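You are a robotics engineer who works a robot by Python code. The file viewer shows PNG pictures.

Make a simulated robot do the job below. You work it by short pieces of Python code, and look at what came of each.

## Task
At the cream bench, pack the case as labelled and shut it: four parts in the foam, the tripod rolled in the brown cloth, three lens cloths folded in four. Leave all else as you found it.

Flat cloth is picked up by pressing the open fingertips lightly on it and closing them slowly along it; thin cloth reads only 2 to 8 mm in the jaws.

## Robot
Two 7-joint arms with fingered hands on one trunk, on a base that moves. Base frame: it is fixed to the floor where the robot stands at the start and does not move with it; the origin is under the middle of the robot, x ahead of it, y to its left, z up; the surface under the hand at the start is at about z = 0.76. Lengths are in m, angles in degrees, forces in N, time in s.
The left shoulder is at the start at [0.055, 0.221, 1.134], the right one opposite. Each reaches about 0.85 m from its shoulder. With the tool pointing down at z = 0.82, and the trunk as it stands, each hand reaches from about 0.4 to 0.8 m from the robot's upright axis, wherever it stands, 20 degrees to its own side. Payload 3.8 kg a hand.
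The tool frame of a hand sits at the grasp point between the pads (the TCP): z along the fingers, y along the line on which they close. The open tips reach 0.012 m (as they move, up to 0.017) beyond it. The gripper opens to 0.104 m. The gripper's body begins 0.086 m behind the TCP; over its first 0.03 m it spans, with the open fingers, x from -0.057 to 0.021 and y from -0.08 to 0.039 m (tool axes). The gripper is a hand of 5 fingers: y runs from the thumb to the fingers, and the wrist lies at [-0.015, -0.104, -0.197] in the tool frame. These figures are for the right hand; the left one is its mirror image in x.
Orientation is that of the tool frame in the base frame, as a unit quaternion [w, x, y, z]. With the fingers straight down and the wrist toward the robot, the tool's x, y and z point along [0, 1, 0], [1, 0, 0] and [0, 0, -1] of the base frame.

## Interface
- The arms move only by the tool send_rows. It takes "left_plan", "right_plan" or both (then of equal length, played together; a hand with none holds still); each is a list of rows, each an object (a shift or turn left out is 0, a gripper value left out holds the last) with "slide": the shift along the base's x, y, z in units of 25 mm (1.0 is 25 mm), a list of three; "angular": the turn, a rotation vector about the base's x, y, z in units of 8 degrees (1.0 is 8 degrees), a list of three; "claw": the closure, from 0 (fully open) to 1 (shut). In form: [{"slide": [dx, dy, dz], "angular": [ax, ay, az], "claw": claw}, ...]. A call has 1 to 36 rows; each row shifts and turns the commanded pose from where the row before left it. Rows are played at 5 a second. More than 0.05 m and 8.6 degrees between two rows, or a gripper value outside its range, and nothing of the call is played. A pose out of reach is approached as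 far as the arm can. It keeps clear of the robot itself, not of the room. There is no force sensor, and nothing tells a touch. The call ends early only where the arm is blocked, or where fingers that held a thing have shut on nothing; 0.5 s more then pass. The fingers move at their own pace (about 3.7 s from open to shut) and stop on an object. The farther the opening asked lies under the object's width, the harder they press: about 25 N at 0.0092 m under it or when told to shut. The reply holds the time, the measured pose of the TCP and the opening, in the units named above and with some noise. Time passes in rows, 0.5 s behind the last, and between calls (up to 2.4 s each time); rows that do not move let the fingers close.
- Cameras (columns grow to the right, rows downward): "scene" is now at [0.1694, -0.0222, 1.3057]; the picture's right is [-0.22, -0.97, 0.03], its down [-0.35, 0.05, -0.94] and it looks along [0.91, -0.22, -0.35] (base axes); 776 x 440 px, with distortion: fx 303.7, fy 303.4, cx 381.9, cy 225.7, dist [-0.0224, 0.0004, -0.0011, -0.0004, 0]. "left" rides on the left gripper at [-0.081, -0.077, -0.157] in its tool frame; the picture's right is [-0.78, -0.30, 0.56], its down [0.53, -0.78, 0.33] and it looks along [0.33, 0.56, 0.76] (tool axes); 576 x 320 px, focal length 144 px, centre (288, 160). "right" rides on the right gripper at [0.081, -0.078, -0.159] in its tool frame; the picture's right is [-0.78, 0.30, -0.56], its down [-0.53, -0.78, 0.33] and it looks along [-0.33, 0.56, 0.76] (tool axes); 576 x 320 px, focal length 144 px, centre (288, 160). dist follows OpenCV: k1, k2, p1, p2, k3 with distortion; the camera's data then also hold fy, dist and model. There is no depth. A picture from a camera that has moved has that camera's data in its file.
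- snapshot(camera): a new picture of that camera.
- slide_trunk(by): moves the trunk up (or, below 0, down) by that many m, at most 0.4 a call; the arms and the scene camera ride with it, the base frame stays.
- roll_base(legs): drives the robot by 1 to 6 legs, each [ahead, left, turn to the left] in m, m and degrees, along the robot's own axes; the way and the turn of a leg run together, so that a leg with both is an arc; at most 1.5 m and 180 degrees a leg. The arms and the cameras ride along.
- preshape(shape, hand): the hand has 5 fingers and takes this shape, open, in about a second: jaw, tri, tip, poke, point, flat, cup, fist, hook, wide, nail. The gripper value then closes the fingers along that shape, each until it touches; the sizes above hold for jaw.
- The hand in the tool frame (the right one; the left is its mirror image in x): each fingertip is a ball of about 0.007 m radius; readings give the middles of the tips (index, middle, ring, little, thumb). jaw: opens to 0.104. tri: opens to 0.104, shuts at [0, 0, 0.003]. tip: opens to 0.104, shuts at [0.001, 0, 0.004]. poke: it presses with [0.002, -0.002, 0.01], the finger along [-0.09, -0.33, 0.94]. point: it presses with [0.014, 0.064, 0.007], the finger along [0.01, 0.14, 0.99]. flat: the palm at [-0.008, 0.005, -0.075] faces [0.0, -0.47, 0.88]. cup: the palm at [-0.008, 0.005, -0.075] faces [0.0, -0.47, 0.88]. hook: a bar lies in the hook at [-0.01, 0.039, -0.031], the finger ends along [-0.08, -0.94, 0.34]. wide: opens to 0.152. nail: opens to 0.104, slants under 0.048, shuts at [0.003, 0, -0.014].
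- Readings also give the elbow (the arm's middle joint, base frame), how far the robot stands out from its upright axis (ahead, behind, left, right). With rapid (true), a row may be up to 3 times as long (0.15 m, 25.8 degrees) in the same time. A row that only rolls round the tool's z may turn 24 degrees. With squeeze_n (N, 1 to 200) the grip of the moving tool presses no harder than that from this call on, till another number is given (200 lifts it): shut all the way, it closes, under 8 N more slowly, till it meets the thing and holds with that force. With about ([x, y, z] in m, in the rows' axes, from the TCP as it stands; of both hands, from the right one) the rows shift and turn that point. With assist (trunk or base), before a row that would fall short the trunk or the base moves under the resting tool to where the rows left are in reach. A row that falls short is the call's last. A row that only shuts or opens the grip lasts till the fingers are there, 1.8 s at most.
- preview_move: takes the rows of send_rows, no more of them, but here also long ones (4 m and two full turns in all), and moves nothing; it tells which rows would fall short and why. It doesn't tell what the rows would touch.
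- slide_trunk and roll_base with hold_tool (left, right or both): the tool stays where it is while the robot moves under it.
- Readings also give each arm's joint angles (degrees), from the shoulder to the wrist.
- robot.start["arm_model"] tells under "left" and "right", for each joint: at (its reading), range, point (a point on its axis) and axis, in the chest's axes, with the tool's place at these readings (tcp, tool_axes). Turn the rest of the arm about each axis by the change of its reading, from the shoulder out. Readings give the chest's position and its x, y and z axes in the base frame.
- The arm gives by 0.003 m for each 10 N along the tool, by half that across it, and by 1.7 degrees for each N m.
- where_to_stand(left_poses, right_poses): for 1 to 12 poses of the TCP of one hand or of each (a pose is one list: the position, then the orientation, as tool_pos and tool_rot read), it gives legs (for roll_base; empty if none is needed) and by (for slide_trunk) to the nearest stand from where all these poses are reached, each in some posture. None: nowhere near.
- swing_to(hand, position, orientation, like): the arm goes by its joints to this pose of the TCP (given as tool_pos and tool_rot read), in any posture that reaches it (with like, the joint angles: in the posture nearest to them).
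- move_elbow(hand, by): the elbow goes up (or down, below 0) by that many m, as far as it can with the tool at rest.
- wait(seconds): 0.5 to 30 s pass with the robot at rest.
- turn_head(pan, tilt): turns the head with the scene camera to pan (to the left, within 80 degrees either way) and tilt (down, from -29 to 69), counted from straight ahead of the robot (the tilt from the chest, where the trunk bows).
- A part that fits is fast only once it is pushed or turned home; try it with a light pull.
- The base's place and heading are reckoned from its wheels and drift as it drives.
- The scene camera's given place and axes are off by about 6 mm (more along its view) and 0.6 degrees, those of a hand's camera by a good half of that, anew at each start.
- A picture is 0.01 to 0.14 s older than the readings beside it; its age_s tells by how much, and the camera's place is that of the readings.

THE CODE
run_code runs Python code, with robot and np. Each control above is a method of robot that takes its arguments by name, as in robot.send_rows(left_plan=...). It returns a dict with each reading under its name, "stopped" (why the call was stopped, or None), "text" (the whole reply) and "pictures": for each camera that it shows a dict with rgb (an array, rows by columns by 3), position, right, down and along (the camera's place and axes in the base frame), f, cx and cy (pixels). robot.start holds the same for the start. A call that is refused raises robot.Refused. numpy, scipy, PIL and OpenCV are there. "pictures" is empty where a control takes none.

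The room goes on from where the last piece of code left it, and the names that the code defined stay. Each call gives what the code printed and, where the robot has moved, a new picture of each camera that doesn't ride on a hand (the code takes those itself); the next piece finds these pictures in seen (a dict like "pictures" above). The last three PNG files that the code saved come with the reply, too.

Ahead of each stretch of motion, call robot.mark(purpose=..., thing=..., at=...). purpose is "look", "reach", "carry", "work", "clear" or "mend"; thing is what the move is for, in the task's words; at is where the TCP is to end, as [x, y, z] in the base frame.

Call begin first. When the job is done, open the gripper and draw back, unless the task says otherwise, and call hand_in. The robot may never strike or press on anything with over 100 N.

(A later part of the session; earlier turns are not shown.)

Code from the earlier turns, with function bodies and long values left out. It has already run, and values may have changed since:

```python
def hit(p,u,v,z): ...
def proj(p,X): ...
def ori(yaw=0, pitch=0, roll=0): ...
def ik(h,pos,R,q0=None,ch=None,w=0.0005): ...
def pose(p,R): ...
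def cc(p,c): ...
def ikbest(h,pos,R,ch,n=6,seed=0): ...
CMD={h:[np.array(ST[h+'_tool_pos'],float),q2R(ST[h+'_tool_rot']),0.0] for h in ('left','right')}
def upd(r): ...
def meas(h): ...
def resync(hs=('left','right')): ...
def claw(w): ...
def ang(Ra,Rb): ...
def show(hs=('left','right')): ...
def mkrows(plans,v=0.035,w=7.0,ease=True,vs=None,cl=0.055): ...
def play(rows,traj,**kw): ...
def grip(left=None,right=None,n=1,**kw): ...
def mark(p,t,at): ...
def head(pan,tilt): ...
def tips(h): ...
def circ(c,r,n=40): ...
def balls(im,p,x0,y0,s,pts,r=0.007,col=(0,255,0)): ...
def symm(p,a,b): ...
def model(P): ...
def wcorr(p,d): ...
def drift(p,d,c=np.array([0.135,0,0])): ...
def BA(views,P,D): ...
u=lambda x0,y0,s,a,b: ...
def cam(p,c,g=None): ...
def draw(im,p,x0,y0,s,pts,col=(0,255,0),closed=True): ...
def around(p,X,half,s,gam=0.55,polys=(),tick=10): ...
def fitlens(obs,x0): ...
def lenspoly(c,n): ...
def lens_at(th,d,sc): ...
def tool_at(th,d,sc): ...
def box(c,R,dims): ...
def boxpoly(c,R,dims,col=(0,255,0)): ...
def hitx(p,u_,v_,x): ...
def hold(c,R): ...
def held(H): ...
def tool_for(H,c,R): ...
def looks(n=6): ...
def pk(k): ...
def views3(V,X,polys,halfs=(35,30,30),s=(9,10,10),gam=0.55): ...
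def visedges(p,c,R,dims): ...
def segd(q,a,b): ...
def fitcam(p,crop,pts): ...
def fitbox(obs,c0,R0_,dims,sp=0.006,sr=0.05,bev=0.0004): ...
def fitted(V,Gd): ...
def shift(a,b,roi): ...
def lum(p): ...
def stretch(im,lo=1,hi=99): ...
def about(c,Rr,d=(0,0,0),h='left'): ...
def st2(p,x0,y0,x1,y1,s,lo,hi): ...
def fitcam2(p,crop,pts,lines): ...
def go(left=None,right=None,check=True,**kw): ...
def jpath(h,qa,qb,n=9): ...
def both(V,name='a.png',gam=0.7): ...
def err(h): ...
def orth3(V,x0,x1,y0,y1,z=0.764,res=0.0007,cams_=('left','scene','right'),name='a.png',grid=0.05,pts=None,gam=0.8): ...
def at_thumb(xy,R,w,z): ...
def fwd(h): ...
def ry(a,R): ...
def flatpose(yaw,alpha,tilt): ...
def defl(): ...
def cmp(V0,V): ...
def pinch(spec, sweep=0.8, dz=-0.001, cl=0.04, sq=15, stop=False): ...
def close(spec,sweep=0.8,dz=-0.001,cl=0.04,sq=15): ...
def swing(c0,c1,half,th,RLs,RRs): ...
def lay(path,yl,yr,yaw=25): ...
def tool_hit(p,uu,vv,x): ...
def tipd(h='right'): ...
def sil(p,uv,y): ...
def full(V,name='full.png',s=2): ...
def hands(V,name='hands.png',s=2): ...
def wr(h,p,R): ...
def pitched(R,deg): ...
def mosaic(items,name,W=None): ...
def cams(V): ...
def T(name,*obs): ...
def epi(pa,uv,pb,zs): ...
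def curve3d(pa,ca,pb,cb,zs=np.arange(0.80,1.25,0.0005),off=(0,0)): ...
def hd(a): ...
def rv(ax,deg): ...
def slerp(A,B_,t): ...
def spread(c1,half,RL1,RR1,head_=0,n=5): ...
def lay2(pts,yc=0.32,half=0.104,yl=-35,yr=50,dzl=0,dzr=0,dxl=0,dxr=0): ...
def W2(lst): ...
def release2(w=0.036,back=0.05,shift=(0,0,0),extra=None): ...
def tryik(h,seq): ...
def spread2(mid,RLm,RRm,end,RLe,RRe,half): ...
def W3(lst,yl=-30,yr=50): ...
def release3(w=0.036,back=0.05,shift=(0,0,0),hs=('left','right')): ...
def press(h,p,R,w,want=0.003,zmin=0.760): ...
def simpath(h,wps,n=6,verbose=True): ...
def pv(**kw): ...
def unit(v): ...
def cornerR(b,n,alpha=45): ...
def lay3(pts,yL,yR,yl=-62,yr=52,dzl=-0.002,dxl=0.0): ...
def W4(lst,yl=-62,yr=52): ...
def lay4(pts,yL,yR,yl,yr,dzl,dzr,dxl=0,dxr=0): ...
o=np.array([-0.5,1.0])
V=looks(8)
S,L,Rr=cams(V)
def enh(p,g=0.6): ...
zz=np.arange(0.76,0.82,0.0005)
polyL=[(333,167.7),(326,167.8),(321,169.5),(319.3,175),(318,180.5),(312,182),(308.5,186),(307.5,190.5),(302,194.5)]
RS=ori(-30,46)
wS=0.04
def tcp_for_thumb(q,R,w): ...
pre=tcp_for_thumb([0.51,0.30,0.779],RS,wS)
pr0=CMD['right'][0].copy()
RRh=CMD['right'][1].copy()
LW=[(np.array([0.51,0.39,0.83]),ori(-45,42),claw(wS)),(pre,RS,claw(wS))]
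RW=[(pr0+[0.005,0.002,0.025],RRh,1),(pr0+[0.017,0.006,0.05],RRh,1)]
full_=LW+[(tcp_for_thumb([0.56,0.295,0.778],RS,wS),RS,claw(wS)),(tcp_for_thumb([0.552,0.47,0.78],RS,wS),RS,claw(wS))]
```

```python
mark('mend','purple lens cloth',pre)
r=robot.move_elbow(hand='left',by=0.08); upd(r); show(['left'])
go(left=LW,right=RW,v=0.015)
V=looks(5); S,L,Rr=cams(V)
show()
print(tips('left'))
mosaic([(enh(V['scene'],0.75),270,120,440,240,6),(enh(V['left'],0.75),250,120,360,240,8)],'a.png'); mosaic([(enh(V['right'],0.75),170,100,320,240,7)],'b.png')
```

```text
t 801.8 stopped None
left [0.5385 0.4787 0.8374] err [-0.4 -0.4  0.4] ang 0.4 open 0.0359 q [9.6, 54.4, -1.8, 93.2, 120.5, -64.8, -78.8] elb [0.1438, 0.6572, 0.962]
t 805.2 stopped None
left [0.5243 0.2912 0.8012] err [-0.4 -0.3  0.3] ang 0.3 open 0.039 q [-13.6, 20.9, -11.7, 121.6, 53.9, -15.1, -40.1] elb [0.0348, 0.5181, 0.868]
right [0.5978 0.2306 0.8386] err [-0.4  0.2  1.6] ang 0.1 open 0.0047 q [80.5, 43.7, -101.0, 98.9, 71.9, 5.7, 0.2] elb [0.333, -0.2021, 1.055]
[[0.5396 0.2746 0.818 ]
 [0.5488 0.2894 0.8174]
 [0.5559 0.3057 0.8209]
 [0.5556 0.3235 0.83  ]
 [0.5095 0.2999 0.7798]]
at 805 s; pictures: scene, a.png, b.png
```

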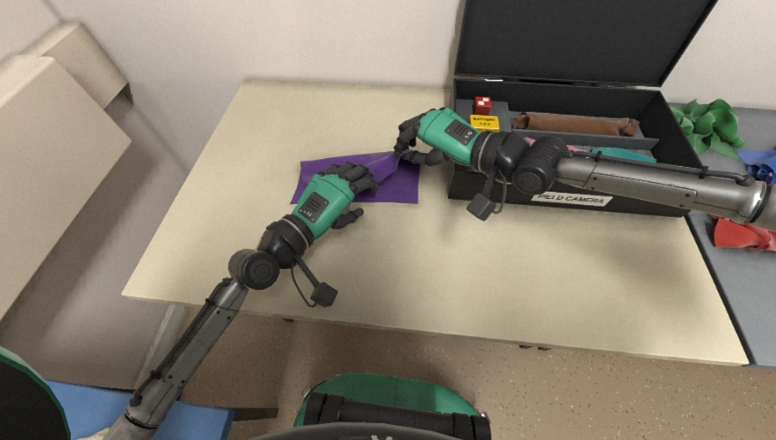

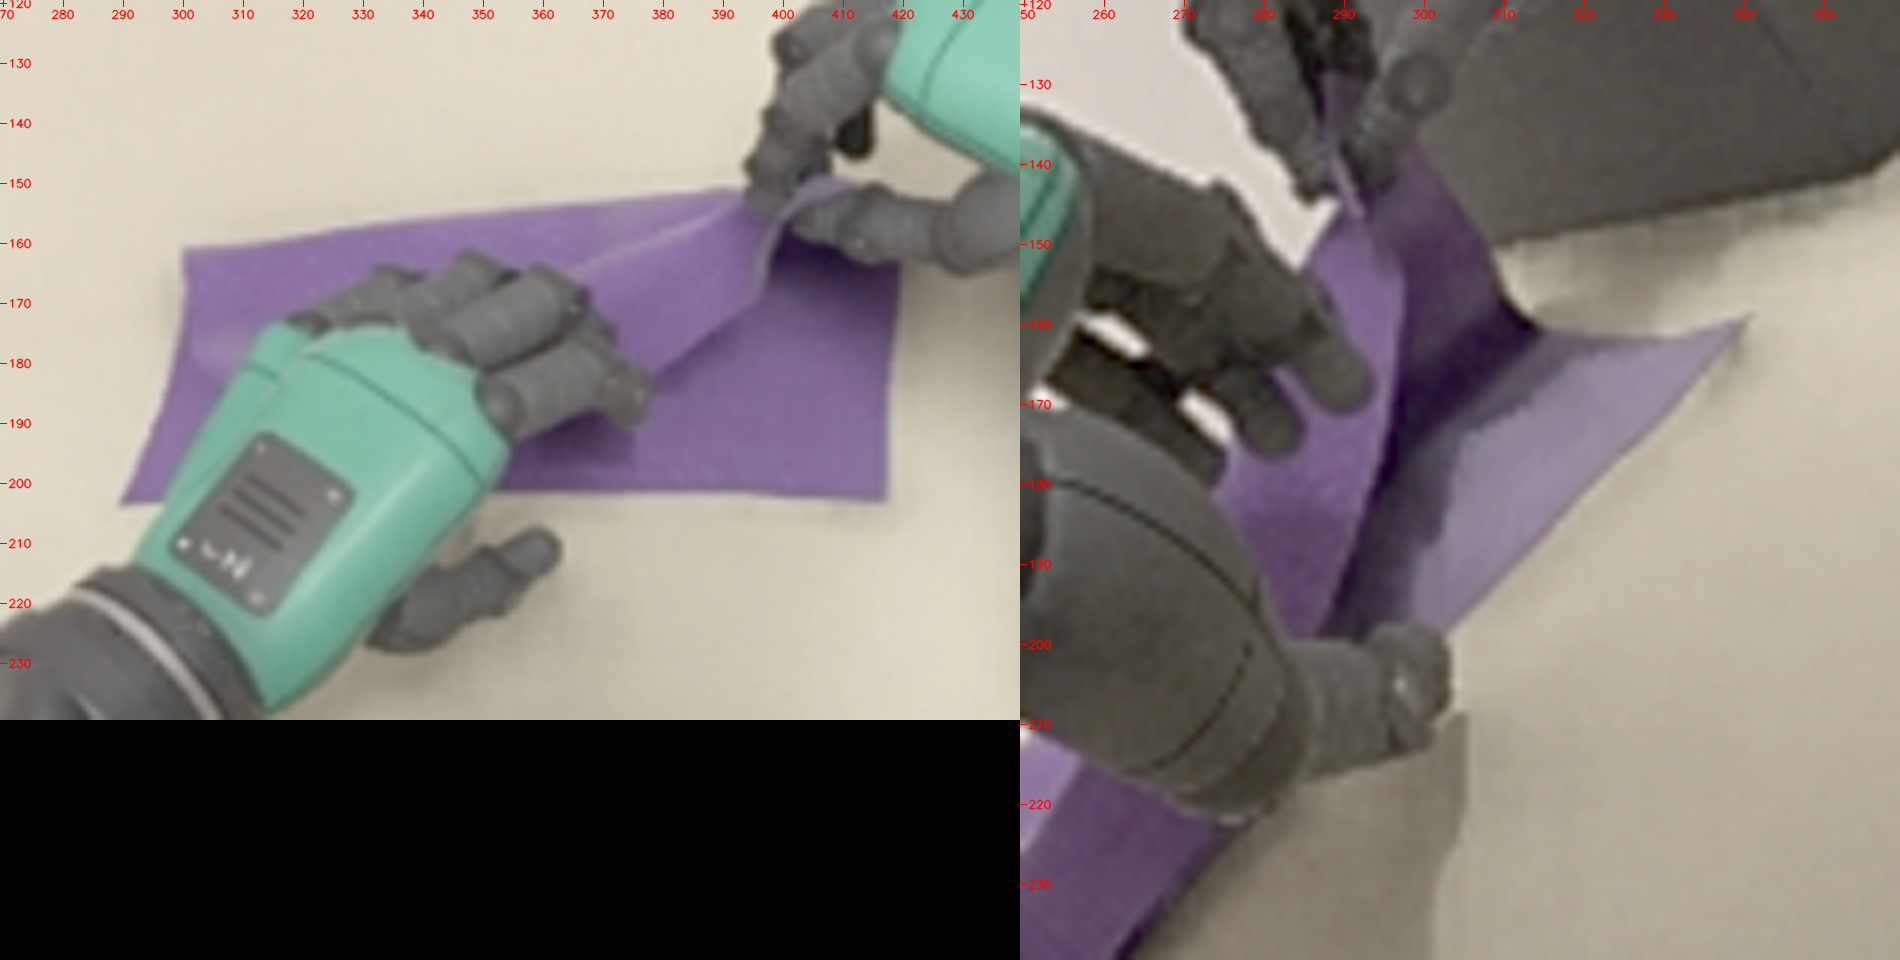

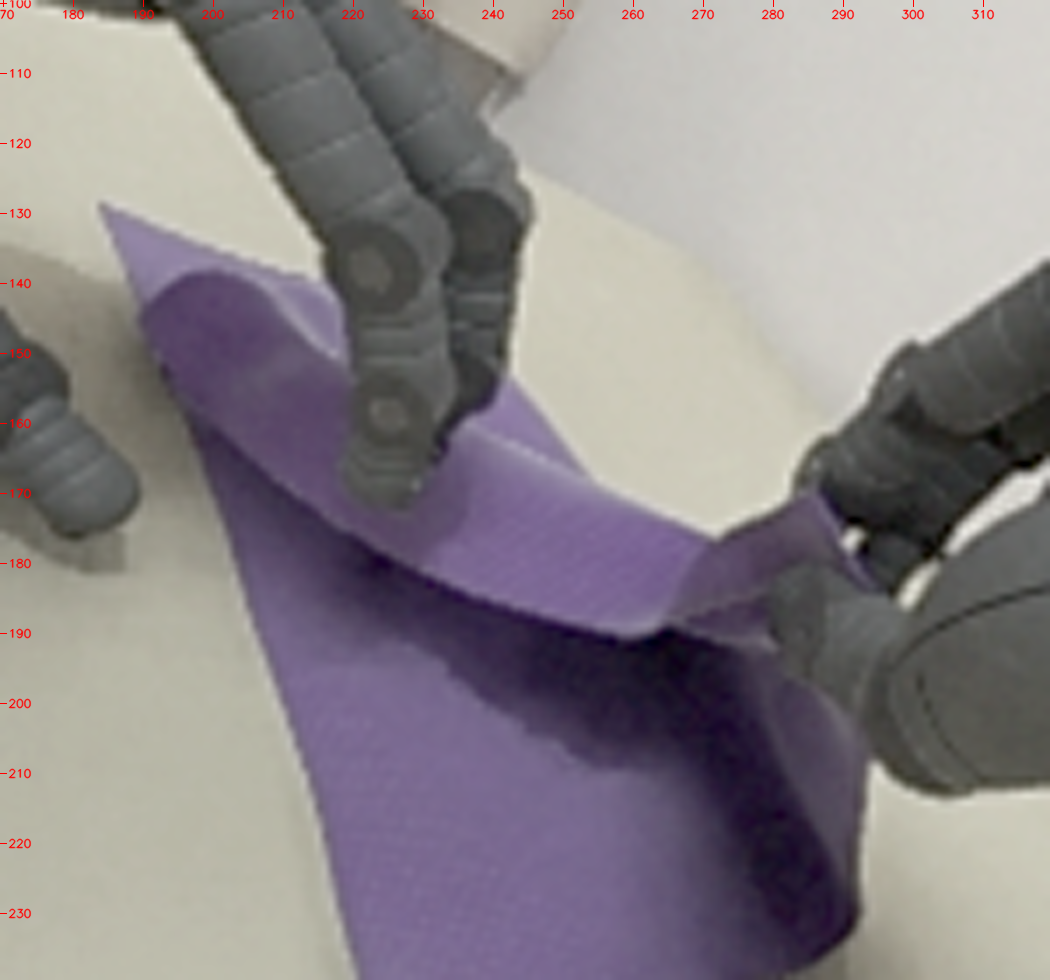

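```python
polyR=[(190,146),(193,153),(200,161),(210,170),(221,177),(232,183),(245,188),(258,190.5),(264,190)]
zz=np.arange(0.76,0.85,0.0005)
print(curve3d(L,[(286.5,199),(290,191),(293,182),(295.5,172),(297,162),(297,153)],Rr,polyR,zz))
print(curve3d(S,[np.array(p)+o for p in [(378,183.5),(386,177),(395,169.5)]],Rr,polyR,zz))
print(T('hemL',(S,289,204.5),(Rr,183.5,128.5)), proj(Rr,tips('left')[4]))
```

```text
[[0.5131 0.3097 0.794  0.1265]
 [0.6234 0.2945 0.7635 0.0896]
 [0.5051 0.2905 0.808  0.0189]
 [0.6057 0.2639 0.7915 0.2327]
 [0.4913 0.2742 0.827  0.8483]
 [0.4887 0.2685 0.8355 4.3544]]
[[0.5684 0.2753 0.786  0.1015]
 [0.5788 0.2613 0.7945 0.0004]
 [0.5856 0.2452 0.81   0.1201]]
hemL [0.5177 0.4411 0.7611] [[0.0, 0.8], [1.0, -0.2]]
[0.5177 0.4411 0.7611] [[187.5147 167.7068]]
at 805 s; pictures: none, as the robot has not moved
```

```python
RS=ori(-18,46); wS=0.07
pre=tcp_for_thumb([0.525,0.292,0.778],RS,wS); print(pre, wr('left',pre,RS), pre+RS@np.array([-0.081,-0.077,-0.157]))
pr1=pr0+[0.028,0.012,0.082]; print(pr1+RRh@np.array([0.081,-0.078,-0.159]))
go(left=[(pre,RS,claw(wS))],right=[(pr1,RRh,1)],v=0.008,cl=0.06)
V=looks(5); S,L,Rr=cams(V)
show()
print(tips('left'))
mosaic([(enh(V['scene'],0.75),270,110,440,230,6),(enh(V['left'],0.75),250,110,360,240,7)],'a.png'); mosaic([(enh(V['right'],0.75),160,110,310,260,7)],'b.png')
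```

```text
[0.551  0.2835 0.8107] [0.3522 0.3639 0.8727] [0.3677 0.2579 0.8643]
[0.4593 0.1389 0.9463]
t 806.9 stopped None
left [0.5505 0.2843 0.8113] err [-0.5  0.8  0.6] ang 0.3 open 0.0698 q [-14.3, -1.6, -9.2, 121.4, 31.0, -19.2, -36.2] elb [0.025, 0.4069, 0.8541]
right [0.6088 0.2365 0.8699] err [-0.4  0.1  0.9] ang 0.1 open 0.0047 q [85.1, 43.2, -101.2, 99.6, 72.4, 3.3, 3.4] elb [0.34, -0.2, 1.072]
[[0.5792 0.2687 0.8382]
 [0.5845 0.2853 0.8382]
 [0.5877 0.3014 0.841 ]
 [0.5833 0.319  0.8515]
 [0.5239 0.2934 0.7778]]
at 807 s; pictures: scene, a.png, b.png
```

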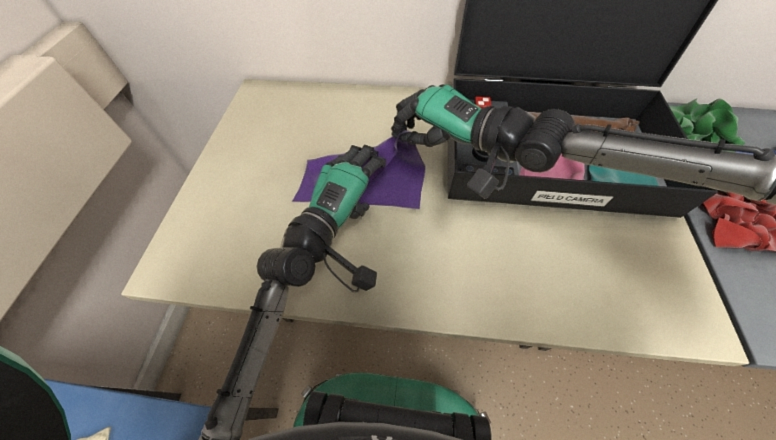

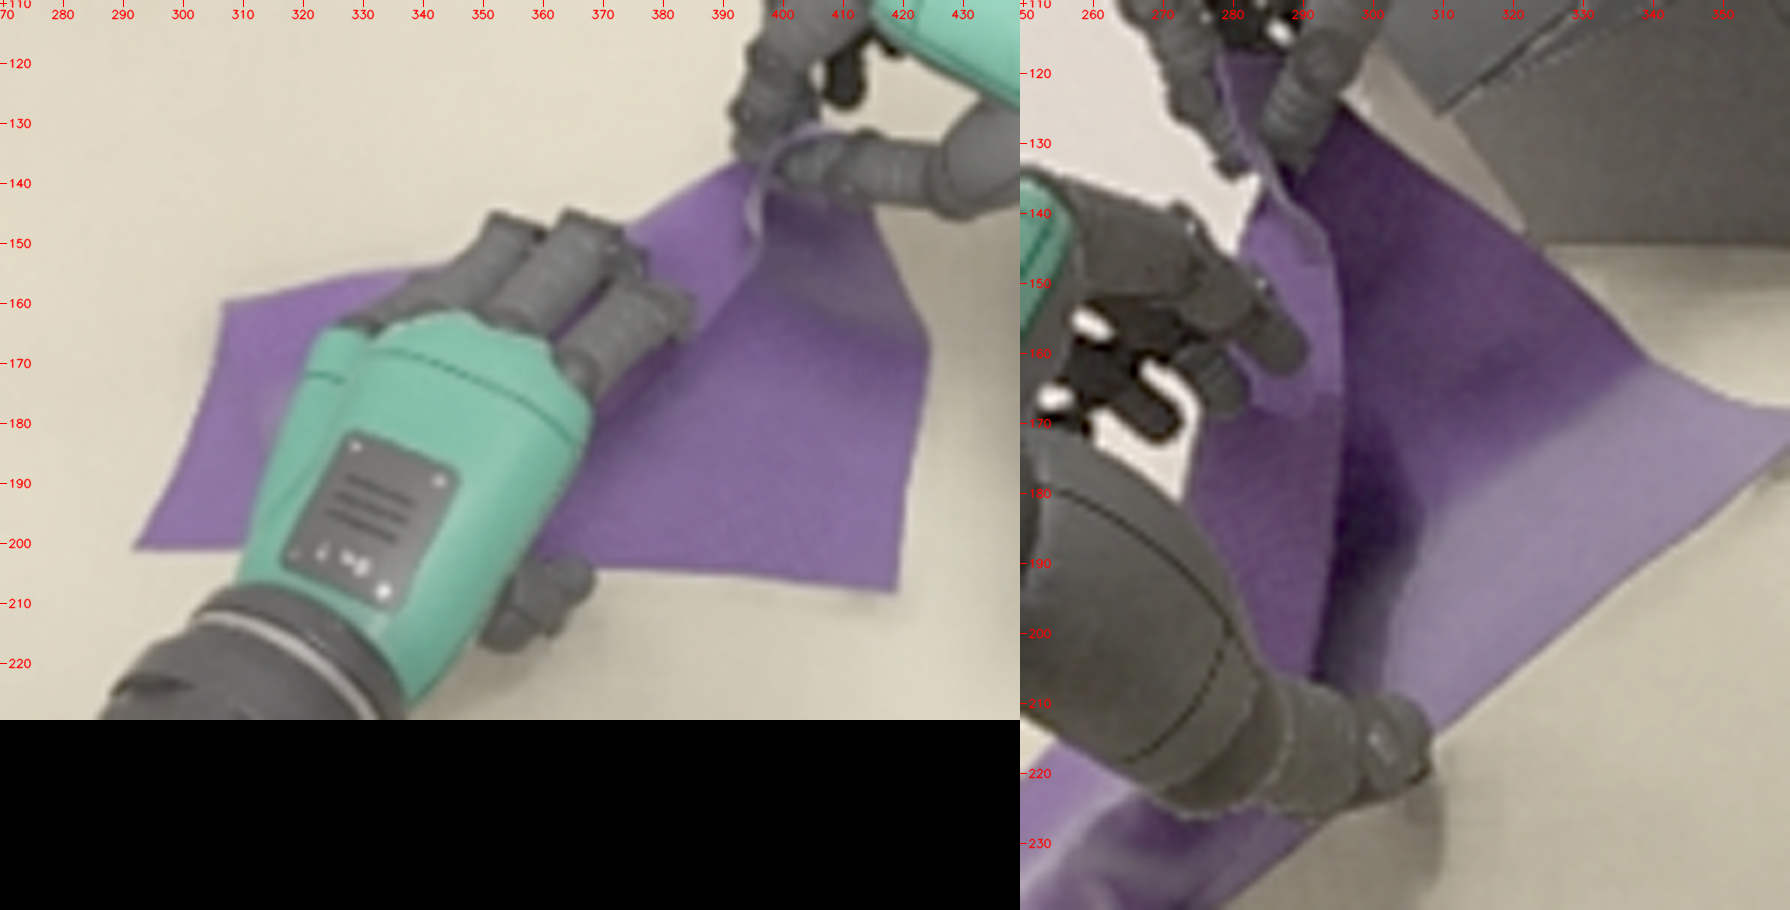

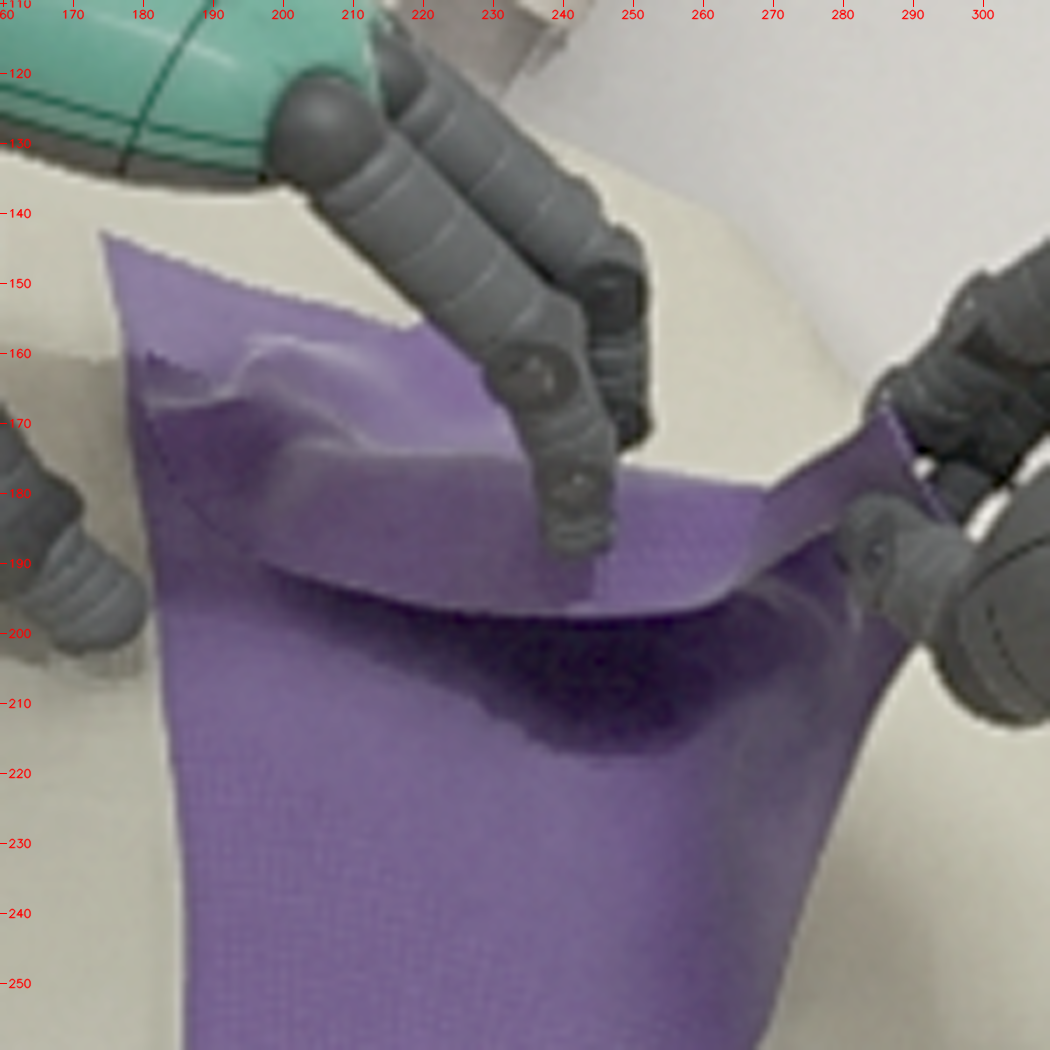

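```python
polyR=[(183,175),(190,186),(200,191),(215,195),(228,197),(240,198),(252,197.7),(260,196)]
zz=np.arange(0.76,0.88,0.0005)
print(curve3d(S,[np.array(p)+o for p in [(386,164),(391,158),(395.5,151)]],Rr,polyR,zz))
for uv in [(200,196),(210,201),(220,205),(232,211),(243,217)]: print('shadow',uv,hit(Rr,*uv,0.765))
for uv in polyR[1:6]: print(uv,[np.round(hit(Rr,*uv,z),3).tolist() for z in (0.77,0.78,0.79,0.80,0.81)])
for uv in [(291,205),(293,195),(294,188),(295,178),(295.5,168)]: print('L',uv,[np.round(hit(L,*uv,z),3).tolist() for z in (0.77,0.78,0.79,0.80,0.81)])
for uv in [(301,205),(303,195),(307,183)]: print('shadowL',uv,hit(L,*uv,0.765))
mosaic([(enh(V['left'],0.7),220,190,330,290,9),(enh(V['right'],0.7),170,140,230,200,14)],'a.png')
```

```text
[[0.5951 0.2631 0.812  0.0797]
 [0.5993 0.2543 0.8245 0.0671]
 [0.6048 0.2468 0.8375 5.351 ]]
shadow (200, 196) [0.5558 0.3034 0.765 ]
shadow (210, 201) [0.5695 0.2946 0.765 ]
shadow (220, 205) [0.5843 0.2875 0.765 ]
shadow (232, 211) [0.6026 0.2759 0.765 ]
shadow (243, 217) [0.62   0.2638 0.765 ]
(190, 186) [[0.541, 0.317, 0.77], [0.536, 0.307, 0.78], [0.532, 0.297, 0.79], [0.527, 0.286, 0.8], [0.523, 0.276, 0.81]]
(200, 191) [[0.554, 0.309, 0.77], [0.549, 0.299, 0.78], [0.544, 0.289, 0.79], [0.538, 0.28, 0.8], [0.533, 0.27, 0.81]]
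(215, 195) [[0.576, 0.303, 0.77], [0.57, 0.294, 0.78], [0.563, 0.284, 0.79], [0.557, 0.275, 0.8], [0.55, 0.265, 0.81]]
(228, 197) [[0.599, 0.301, 0.77], [0.591, 0.292, 0.78], [0.583, 0.282, 0.79], [0.575, 0.273, 0.8], [0.567, 0.264, 0.81]]
(240, 198) [[0.623, 0.301, 0.77], [0.614, 0.291, 0.78], [0.604, 0.282, 0.79], [0.595, 0.273, 0.8], [0.586, 0.264, 0.81]]
L (291, 205) [[0.595, 0.313, 0.77], [0.571, 0.307, 0.78], [0.546, 0.302, 0.79], [0.522, 0.297, 0.8], [0.498, 0.292, 0.81]]
L (293, 195) [[0.63, 0.305, 0.77], [0.602, 0.3, 0.78], [0.574, 0.296, 0.79], [0.546, 0.291, 0.8], [0.518, 0.287, 0.81]]
L (294, 188) [[0.661, 0.299, 0.77], [0.63, 0.295, 0.78], [0.599, 0.291, 0.79], [0.568, 0.287, 0.8], [0.536, 0.283, 0.81]]
L (295, 178) [[0.724, 0.288, 0.77], [0.686, 0.285, 0.78], [0.649, 0.283, 0.79], [0.611, 0.28, 0.8], [0.573, 0.277, 0.81]]
L (295.5, 168) [[0.822, 0.274, 0.77], [0.774, 0.272, 0.78], [0.726, 0.271, 0.79], [0.678, 0.27, 0.8], [0.63, 0.269, 0.81]]
shadowL (301, 205) [0.5826 0.2971 0.765 ]
shadowL (303, 195) [0.6118 0.2873 0.765 ]
shadowL (307, 183) [0.6515 0.2691 0.765 ]
at 807 s; pictures: a.png
```

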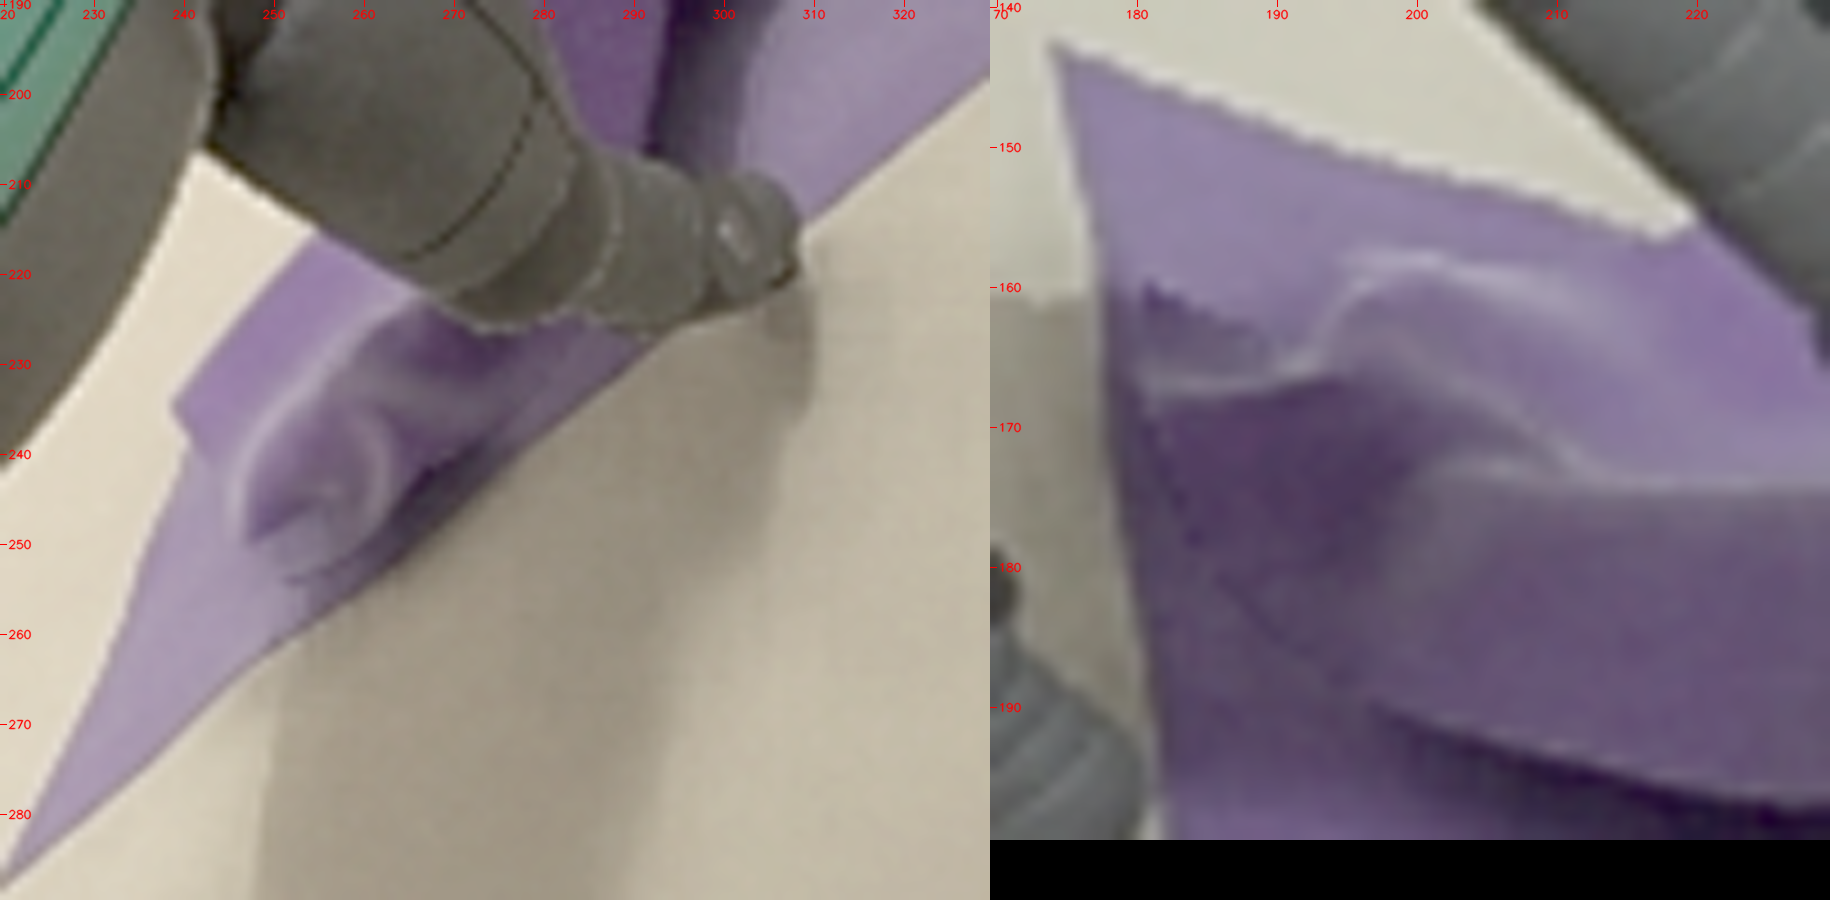

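```python
T('tip',(L,251,254),(Rr,180.3,159.7))
T('arch',(L,261.5,243),(Rr,181,167))
T('lobe',(L,247,250),(Rr,196,157.8))
T('hemL',(L,220,287.5),(Rr,173.7,142.5),(S,291,202))
print(hit(L,251,254,0.766),hit(Rr,180.3,159.7,0.766))
print(hit(L,247,250,0.77),hit(Rr,196,157.8,0.77))
print(hit(L,239,234.5,0.772),hit(S,306.5,160,0.775))
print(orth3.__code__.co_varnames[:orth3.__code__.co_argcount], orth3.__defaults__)
```

```text
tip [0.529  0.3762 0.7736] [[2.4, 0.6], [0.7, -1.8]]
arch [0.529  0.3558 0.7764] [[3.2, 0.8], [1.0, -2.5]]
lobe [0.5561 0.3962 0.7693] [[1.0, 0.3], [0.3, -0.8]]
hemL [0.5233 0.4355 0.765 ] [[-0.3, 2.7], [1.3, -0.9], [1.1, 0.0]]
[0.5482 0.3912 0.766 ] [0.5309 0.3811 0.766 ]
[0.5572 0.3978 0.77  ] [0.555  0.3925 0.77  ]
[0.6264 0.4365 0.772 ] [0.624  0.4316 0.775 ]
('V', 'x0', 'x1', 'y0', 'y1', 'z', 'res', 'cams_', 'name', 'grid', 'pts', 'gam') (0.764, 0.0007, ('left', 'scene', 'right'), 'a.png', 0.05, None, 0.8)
at 807 s; pictures: none, as the robot has not moved
```

```python
RS2=ori(2,46); wS=0.07
a1=tcp_for_thumb([0.56,0.282,0.7775],RS2,wS); a2=tcp_for_thumb([0.597,0.284,0.7775],RS2,wS)
RS3=ori(-8,46); a3=tcp_for_thumb([0.59,0.32,0.779],RS3,0.06)
RS4=ori(-25,46); a4=tcp_for_thumb([0.565,0.375,0.781],RS4,0.05)
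LW=[(a1,RS2,claw(wS)),(a2,RS2,claw(wS)),(a3,RS3,claw(0.06)),(a4,RS4,claw(0.05))]
RW=[(pr1,RRh,1),(pr1,RRh,1),(pr0+[0.018,0.008,0.058],RRh,1),(pr0+[0.003,0.002,0.02],RRh,1)]
print(pv(left=LW,right=RW)); print(a1+RS2@np.array([-0.081,-0.077,-0.157]), wr('left',a1,RS2))
```

```text
every row is in reach
left 
[0.4239 0.1962 0.8638] [0.373  0.2905 0.8722]
at 807 s; pictures: scene
```

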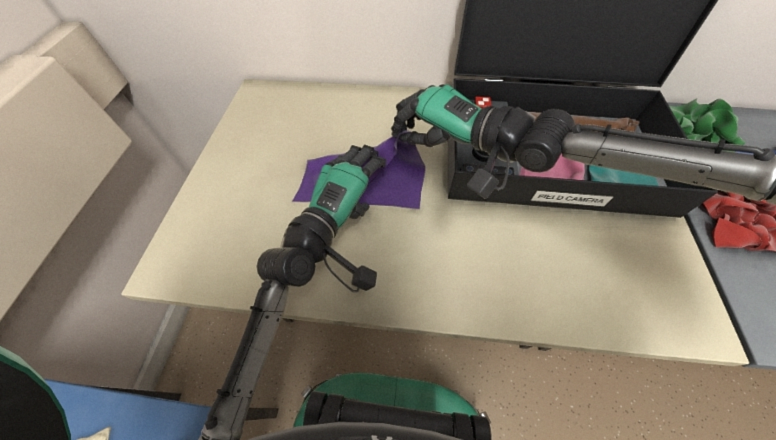

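```python
mark('mend','purple lens cloth',a4)
go(left=LW[:3],right=RW[:3],v=0.008,cl=0.06)
V=looks(4); S,L,Rr=cams(V)
show()
mosaic([(enh(V['scene'],0.75),270,110,440,230,6),(enh(V['left'],0.75),220,130,360,290,6)],'a.png'); mosaic([(enh(V['right'],0.75),160,110,310,260,7)],'b.png')
```

```text
t 812.1 stopped None
left [0.6133 0.3168 0.8084] err [-0.4  0.1  0.3] ang 0.4 open 0.0601 q [5.5, 25.8, -27.7, 112.6, -41.7, -28.9, 62.7] elb [0.1231, 0.534, 0.8629]
right [0.5989 0.233  0.8458] err [-0.3  0.6  0.8] ang 0.1 open 0.0047 q [80.0, 43.8, -99.1, 99.5, 71.2, 4.1, 0.7] elb [0.3328, -0.203, 1.054]
at 812 s; pictures: scene, a.png, b.png
```

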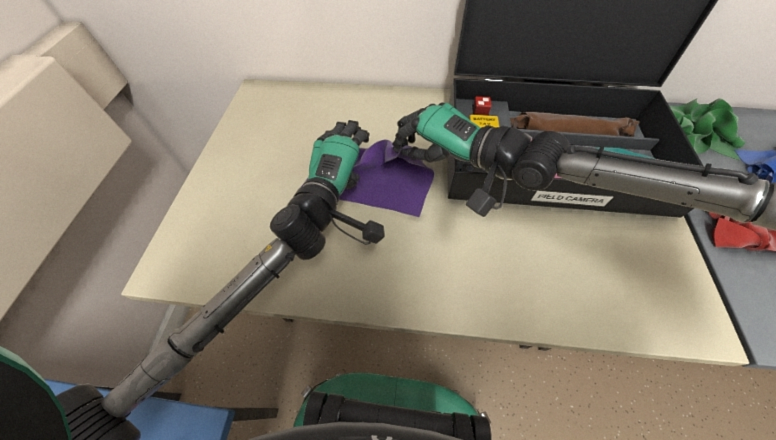

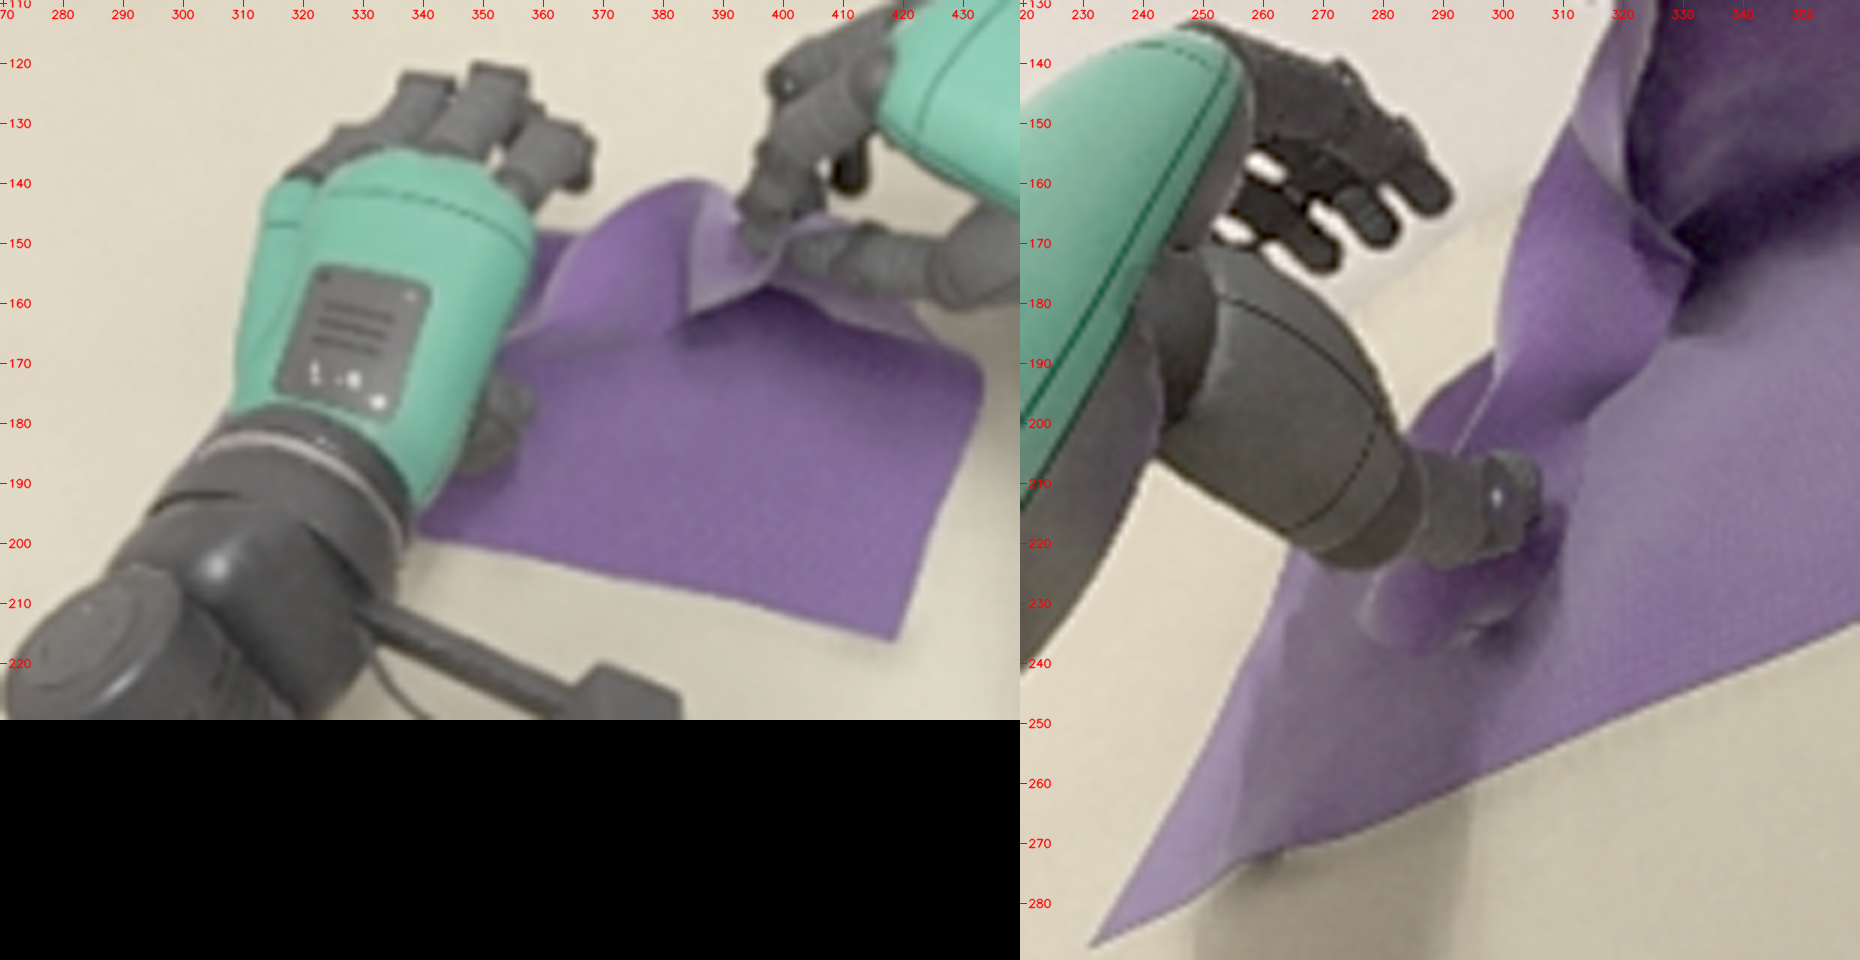

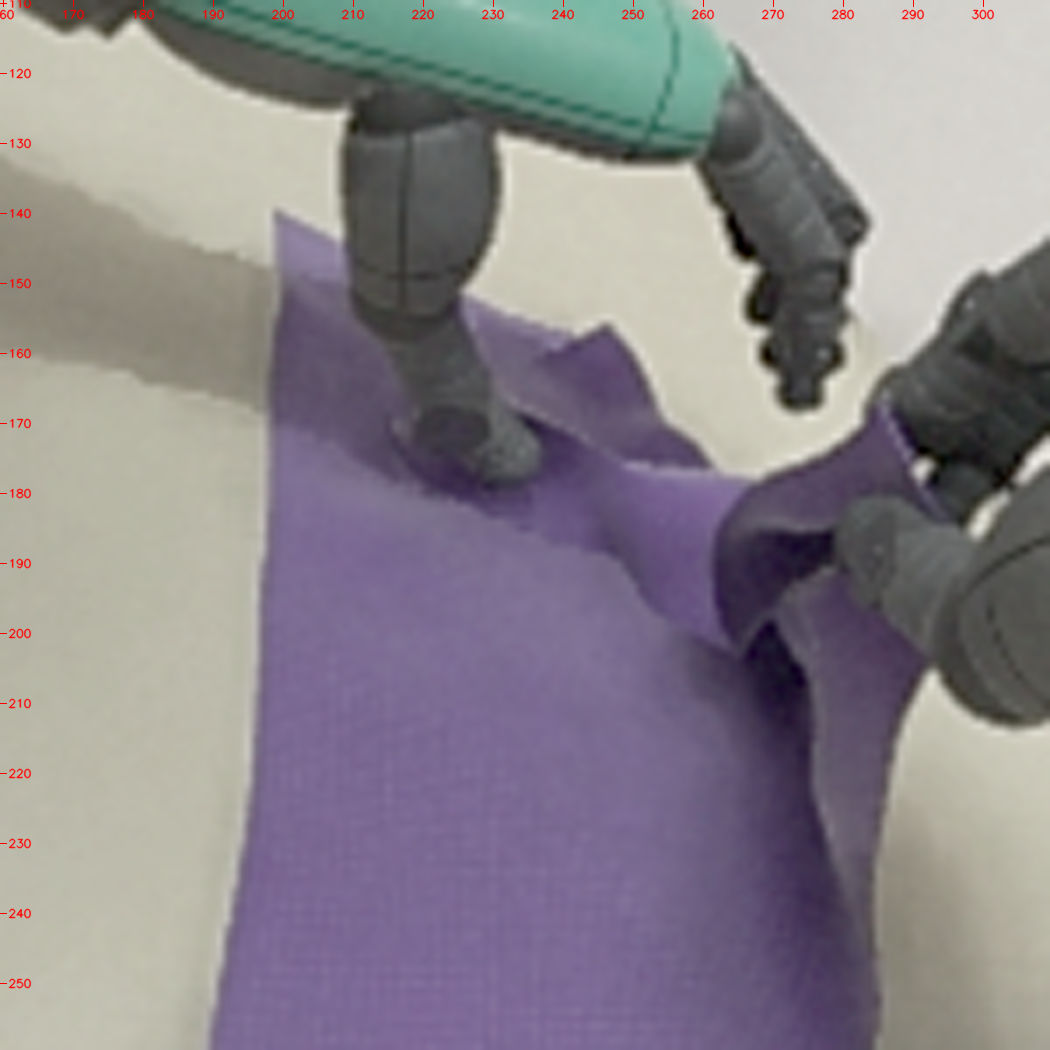

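```python
LW=[([0.60,0.33,0.85],ori(-10,46),claw(0.05)),([0.56,0.42,0.93],ori(-30,58),claw(0.04)),([0.55,0.43,1.0],ori(-45,85),claw(0.036)),([0.535,0.36,1.035],ori(-50,116),claw(0.034))]
RW=[([0.60,0.233,0.87],RRh,1),([0.60,0.24,1.02],ori(66,42),1),([0.59,0.25,1.19],ori(78,46),1),([0.585,0.255,1.31],ori(88,50),1)]
print(pv(left=LW,right=RW))
simpath('left',[(np.array(a),b) for a,b,c in LW]); simpath('right',[(np.array(a),b) for a,b,c in RW])
```

```text
every row is in reach
left 
[0.6  0.33 0.85] [  6.  34. -27. 121. -32. -33.  60.] 0.0 elb [0.13 0.57 0.88]
[0.56 0.42 0.93] [-16.  50.   6. 124. -24.   9.  72.] 0.0 elb [0.06 0.65 0.95]
[0.55 0.43 1.  ] [ -5.  35.   9. 109. -15.  46.  66.] 0.0 elb [0.09 0.59 0.9 ]
[0.535 0.36  1.035] [  7.  12.  -1.  99. -10.  66.  53.] 0.0 elb [0.13 0.48 0.85]
[0.6   0.233 0.87 ] [ 81.  45. -96. 102.  72.   1.   1.] 0.0 elb [ 0.33 -0.21  1.06]
[0.6  0.24 1.02] [ 124.   41. -126.  106.   64.   15.   37.] 0.0001 elb [ 0.34 -0.2   1.22]
[0.59 0.25 1.19] [ 150.   30. -139.   95.   51.   39.   73.] 0.0 elb [ 0.3  -0.15  1.32]
[0.585 0.255 1.31 ] [ 152.   22. -137.   74.   48.   58.   90.] 0.0 elb [ 0.3  -0.11  1.34]
at 812 s; pictures: scene
```

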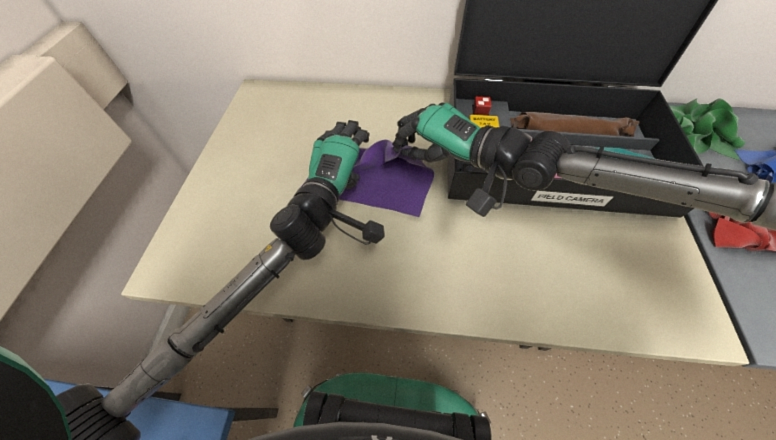

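```python
mark('mend','purple lens cloth',[0.585,0.255,1.31])
go(left=LW[:2],right=[RW[0],([0.60,0.235,0.92],ori(62,39),1)],v=0.02)
r=robot.move_elbow(hand='right',by=-0.14); upd(r); show()
LW2=[([0.555,0.43,0.96],ori(-38,70),claw(0.038)),([0.55,0.43,1.0],ori(-45,88),claw(0.036)),([0.53,0.38,1.035],ori(-50,116),claw(0.034))]
print(pv(left=LW2,right=RW[1:]))
```

```text
t 817.4 stopped None
left [0.5592 0.4201 0.9307] err [-0.8  0.1  0.7] ang 0.4 open 0.041 q [-16.4, 50.3, 6.4, 124.3, -23.8, 8.7, 71.6] elb [0.0609, 0.647, 0.955]
right [0.6001 0.2348 0.9216] err [ 0.1 -0.2  1.6] ang 0.3 open 0.0047 q [88.2, 46.8, -97.4, 104.8, -47.8, 2.6, 126.1] elb [0.3319, -0.2141, 1.0881]
every row is in reach
left
at 817 s; pictures: scene
```

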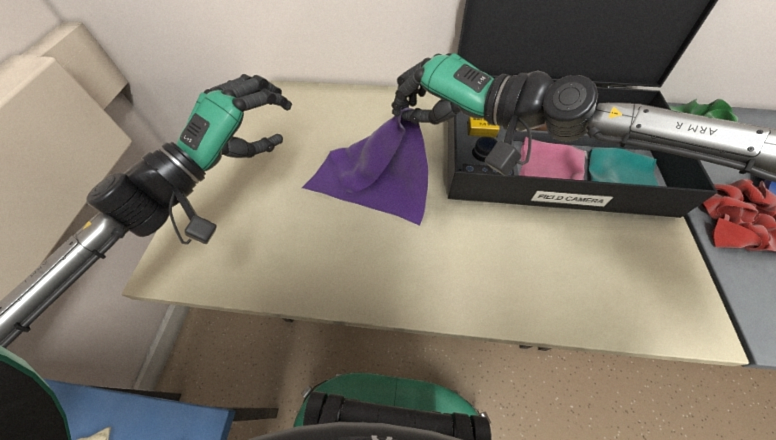

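```python
go(left=LW2,right=RW[1:],v=0.022,w=6)
head(8,38)
robot.wait(seconds=1.0)
V=looks(5); S,L,Rr=cams(V)
show()
mosaic([(enh(V['scene'],0.75),310,0,470,190,5),(enh(V['left'],0.75),260,100,400,260,6)],'a.png')
```

```text
t 822.7 stopped None
left [0.5293 0.3804 1.035 ] err [-0.7  0.4  0. ] ang 0.2 open 0.0347 q [5.8, 13.0, 1.6, 99.5, -9.1, 67.0, 55.4] elb [0.127, 0.4861, 0.8479]
right [0.5847 0.2551 1.3108] err [-0.3  0.1  0.8] ang 0.3 open 0.0047 q [113.5, 31.8, -73.0, 74.1, -23.7, 50.7, 129.1] elb [0.368, -0.1511, 1.2079]
at 824 s; pictures: scene, a.png
```

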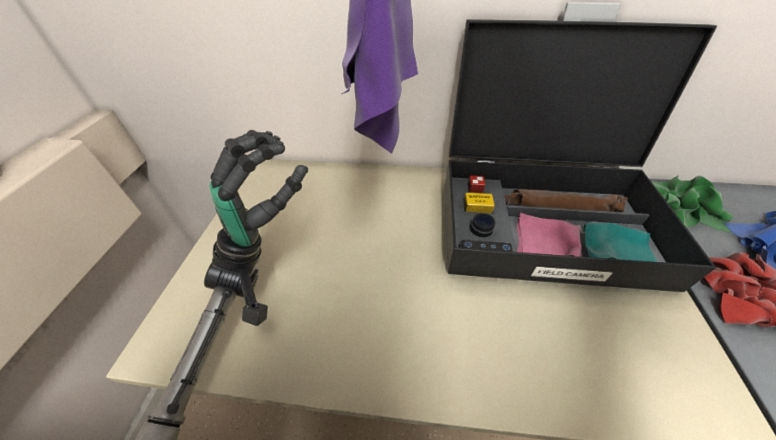

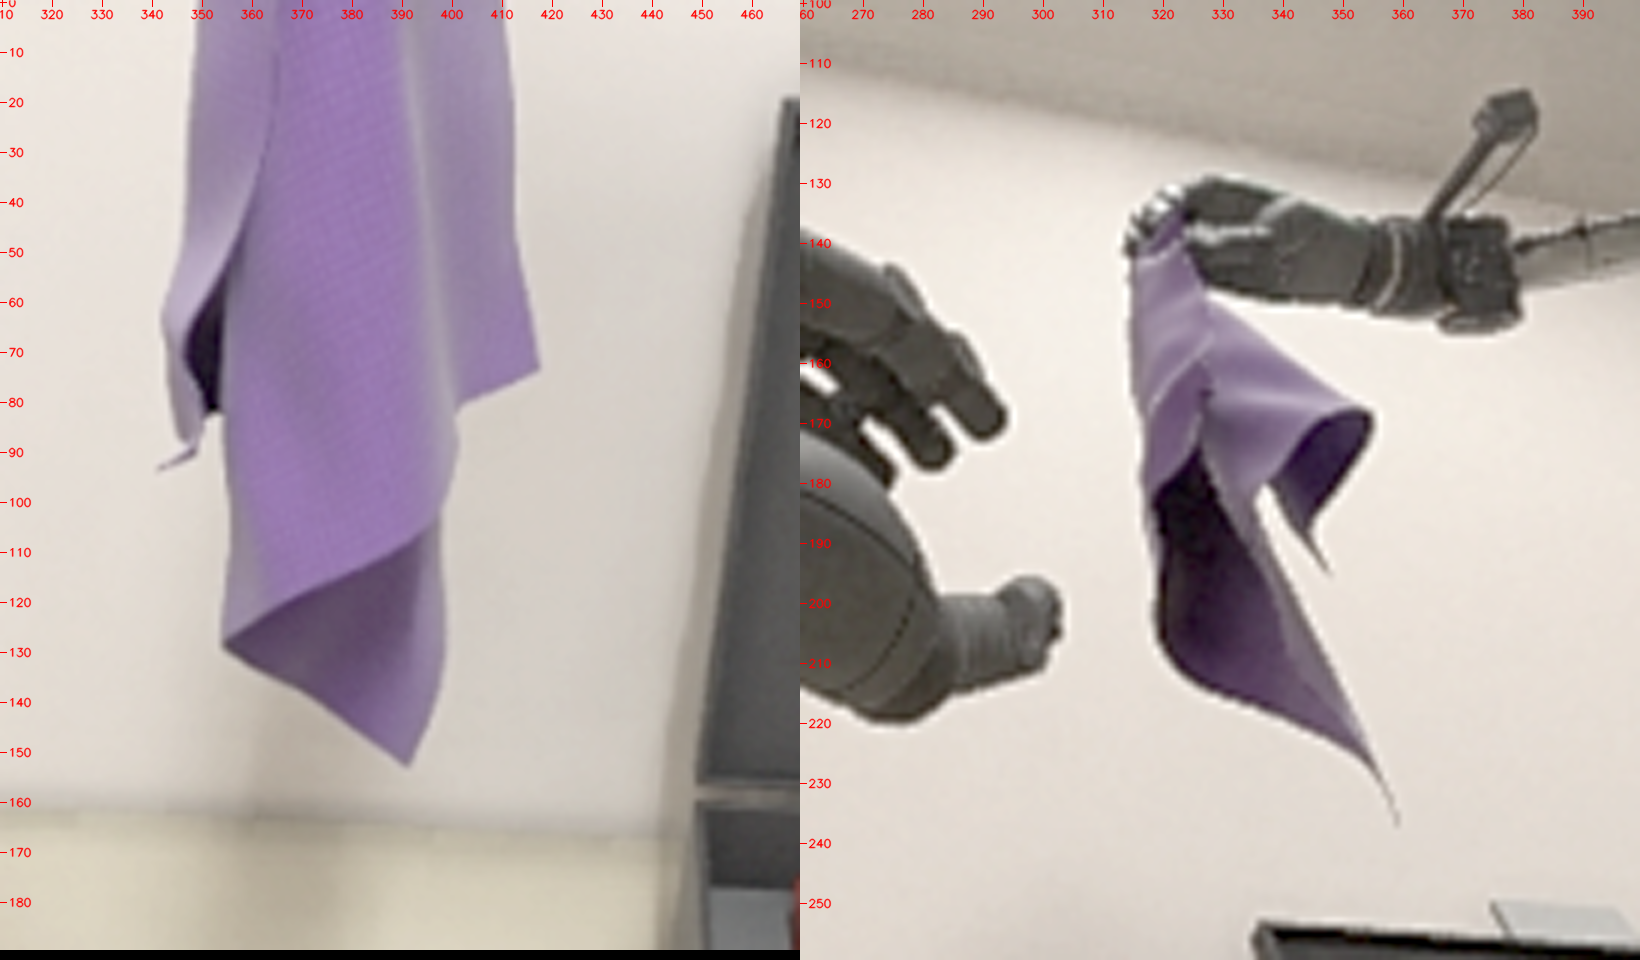

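```python
V=looks(8); S,L,Rr=cams(V)
mosaic([(enh(V['scene'],0.7),325,30,385,110,12),(enh(V['left'],0.7),300,140,350,200,18)],'a.png'); mosaic([(enh(V['right'],0.7),130,160,320,320,6)],'b.png')
```

```text
at 824 s; pictures: a.png, b.png
```

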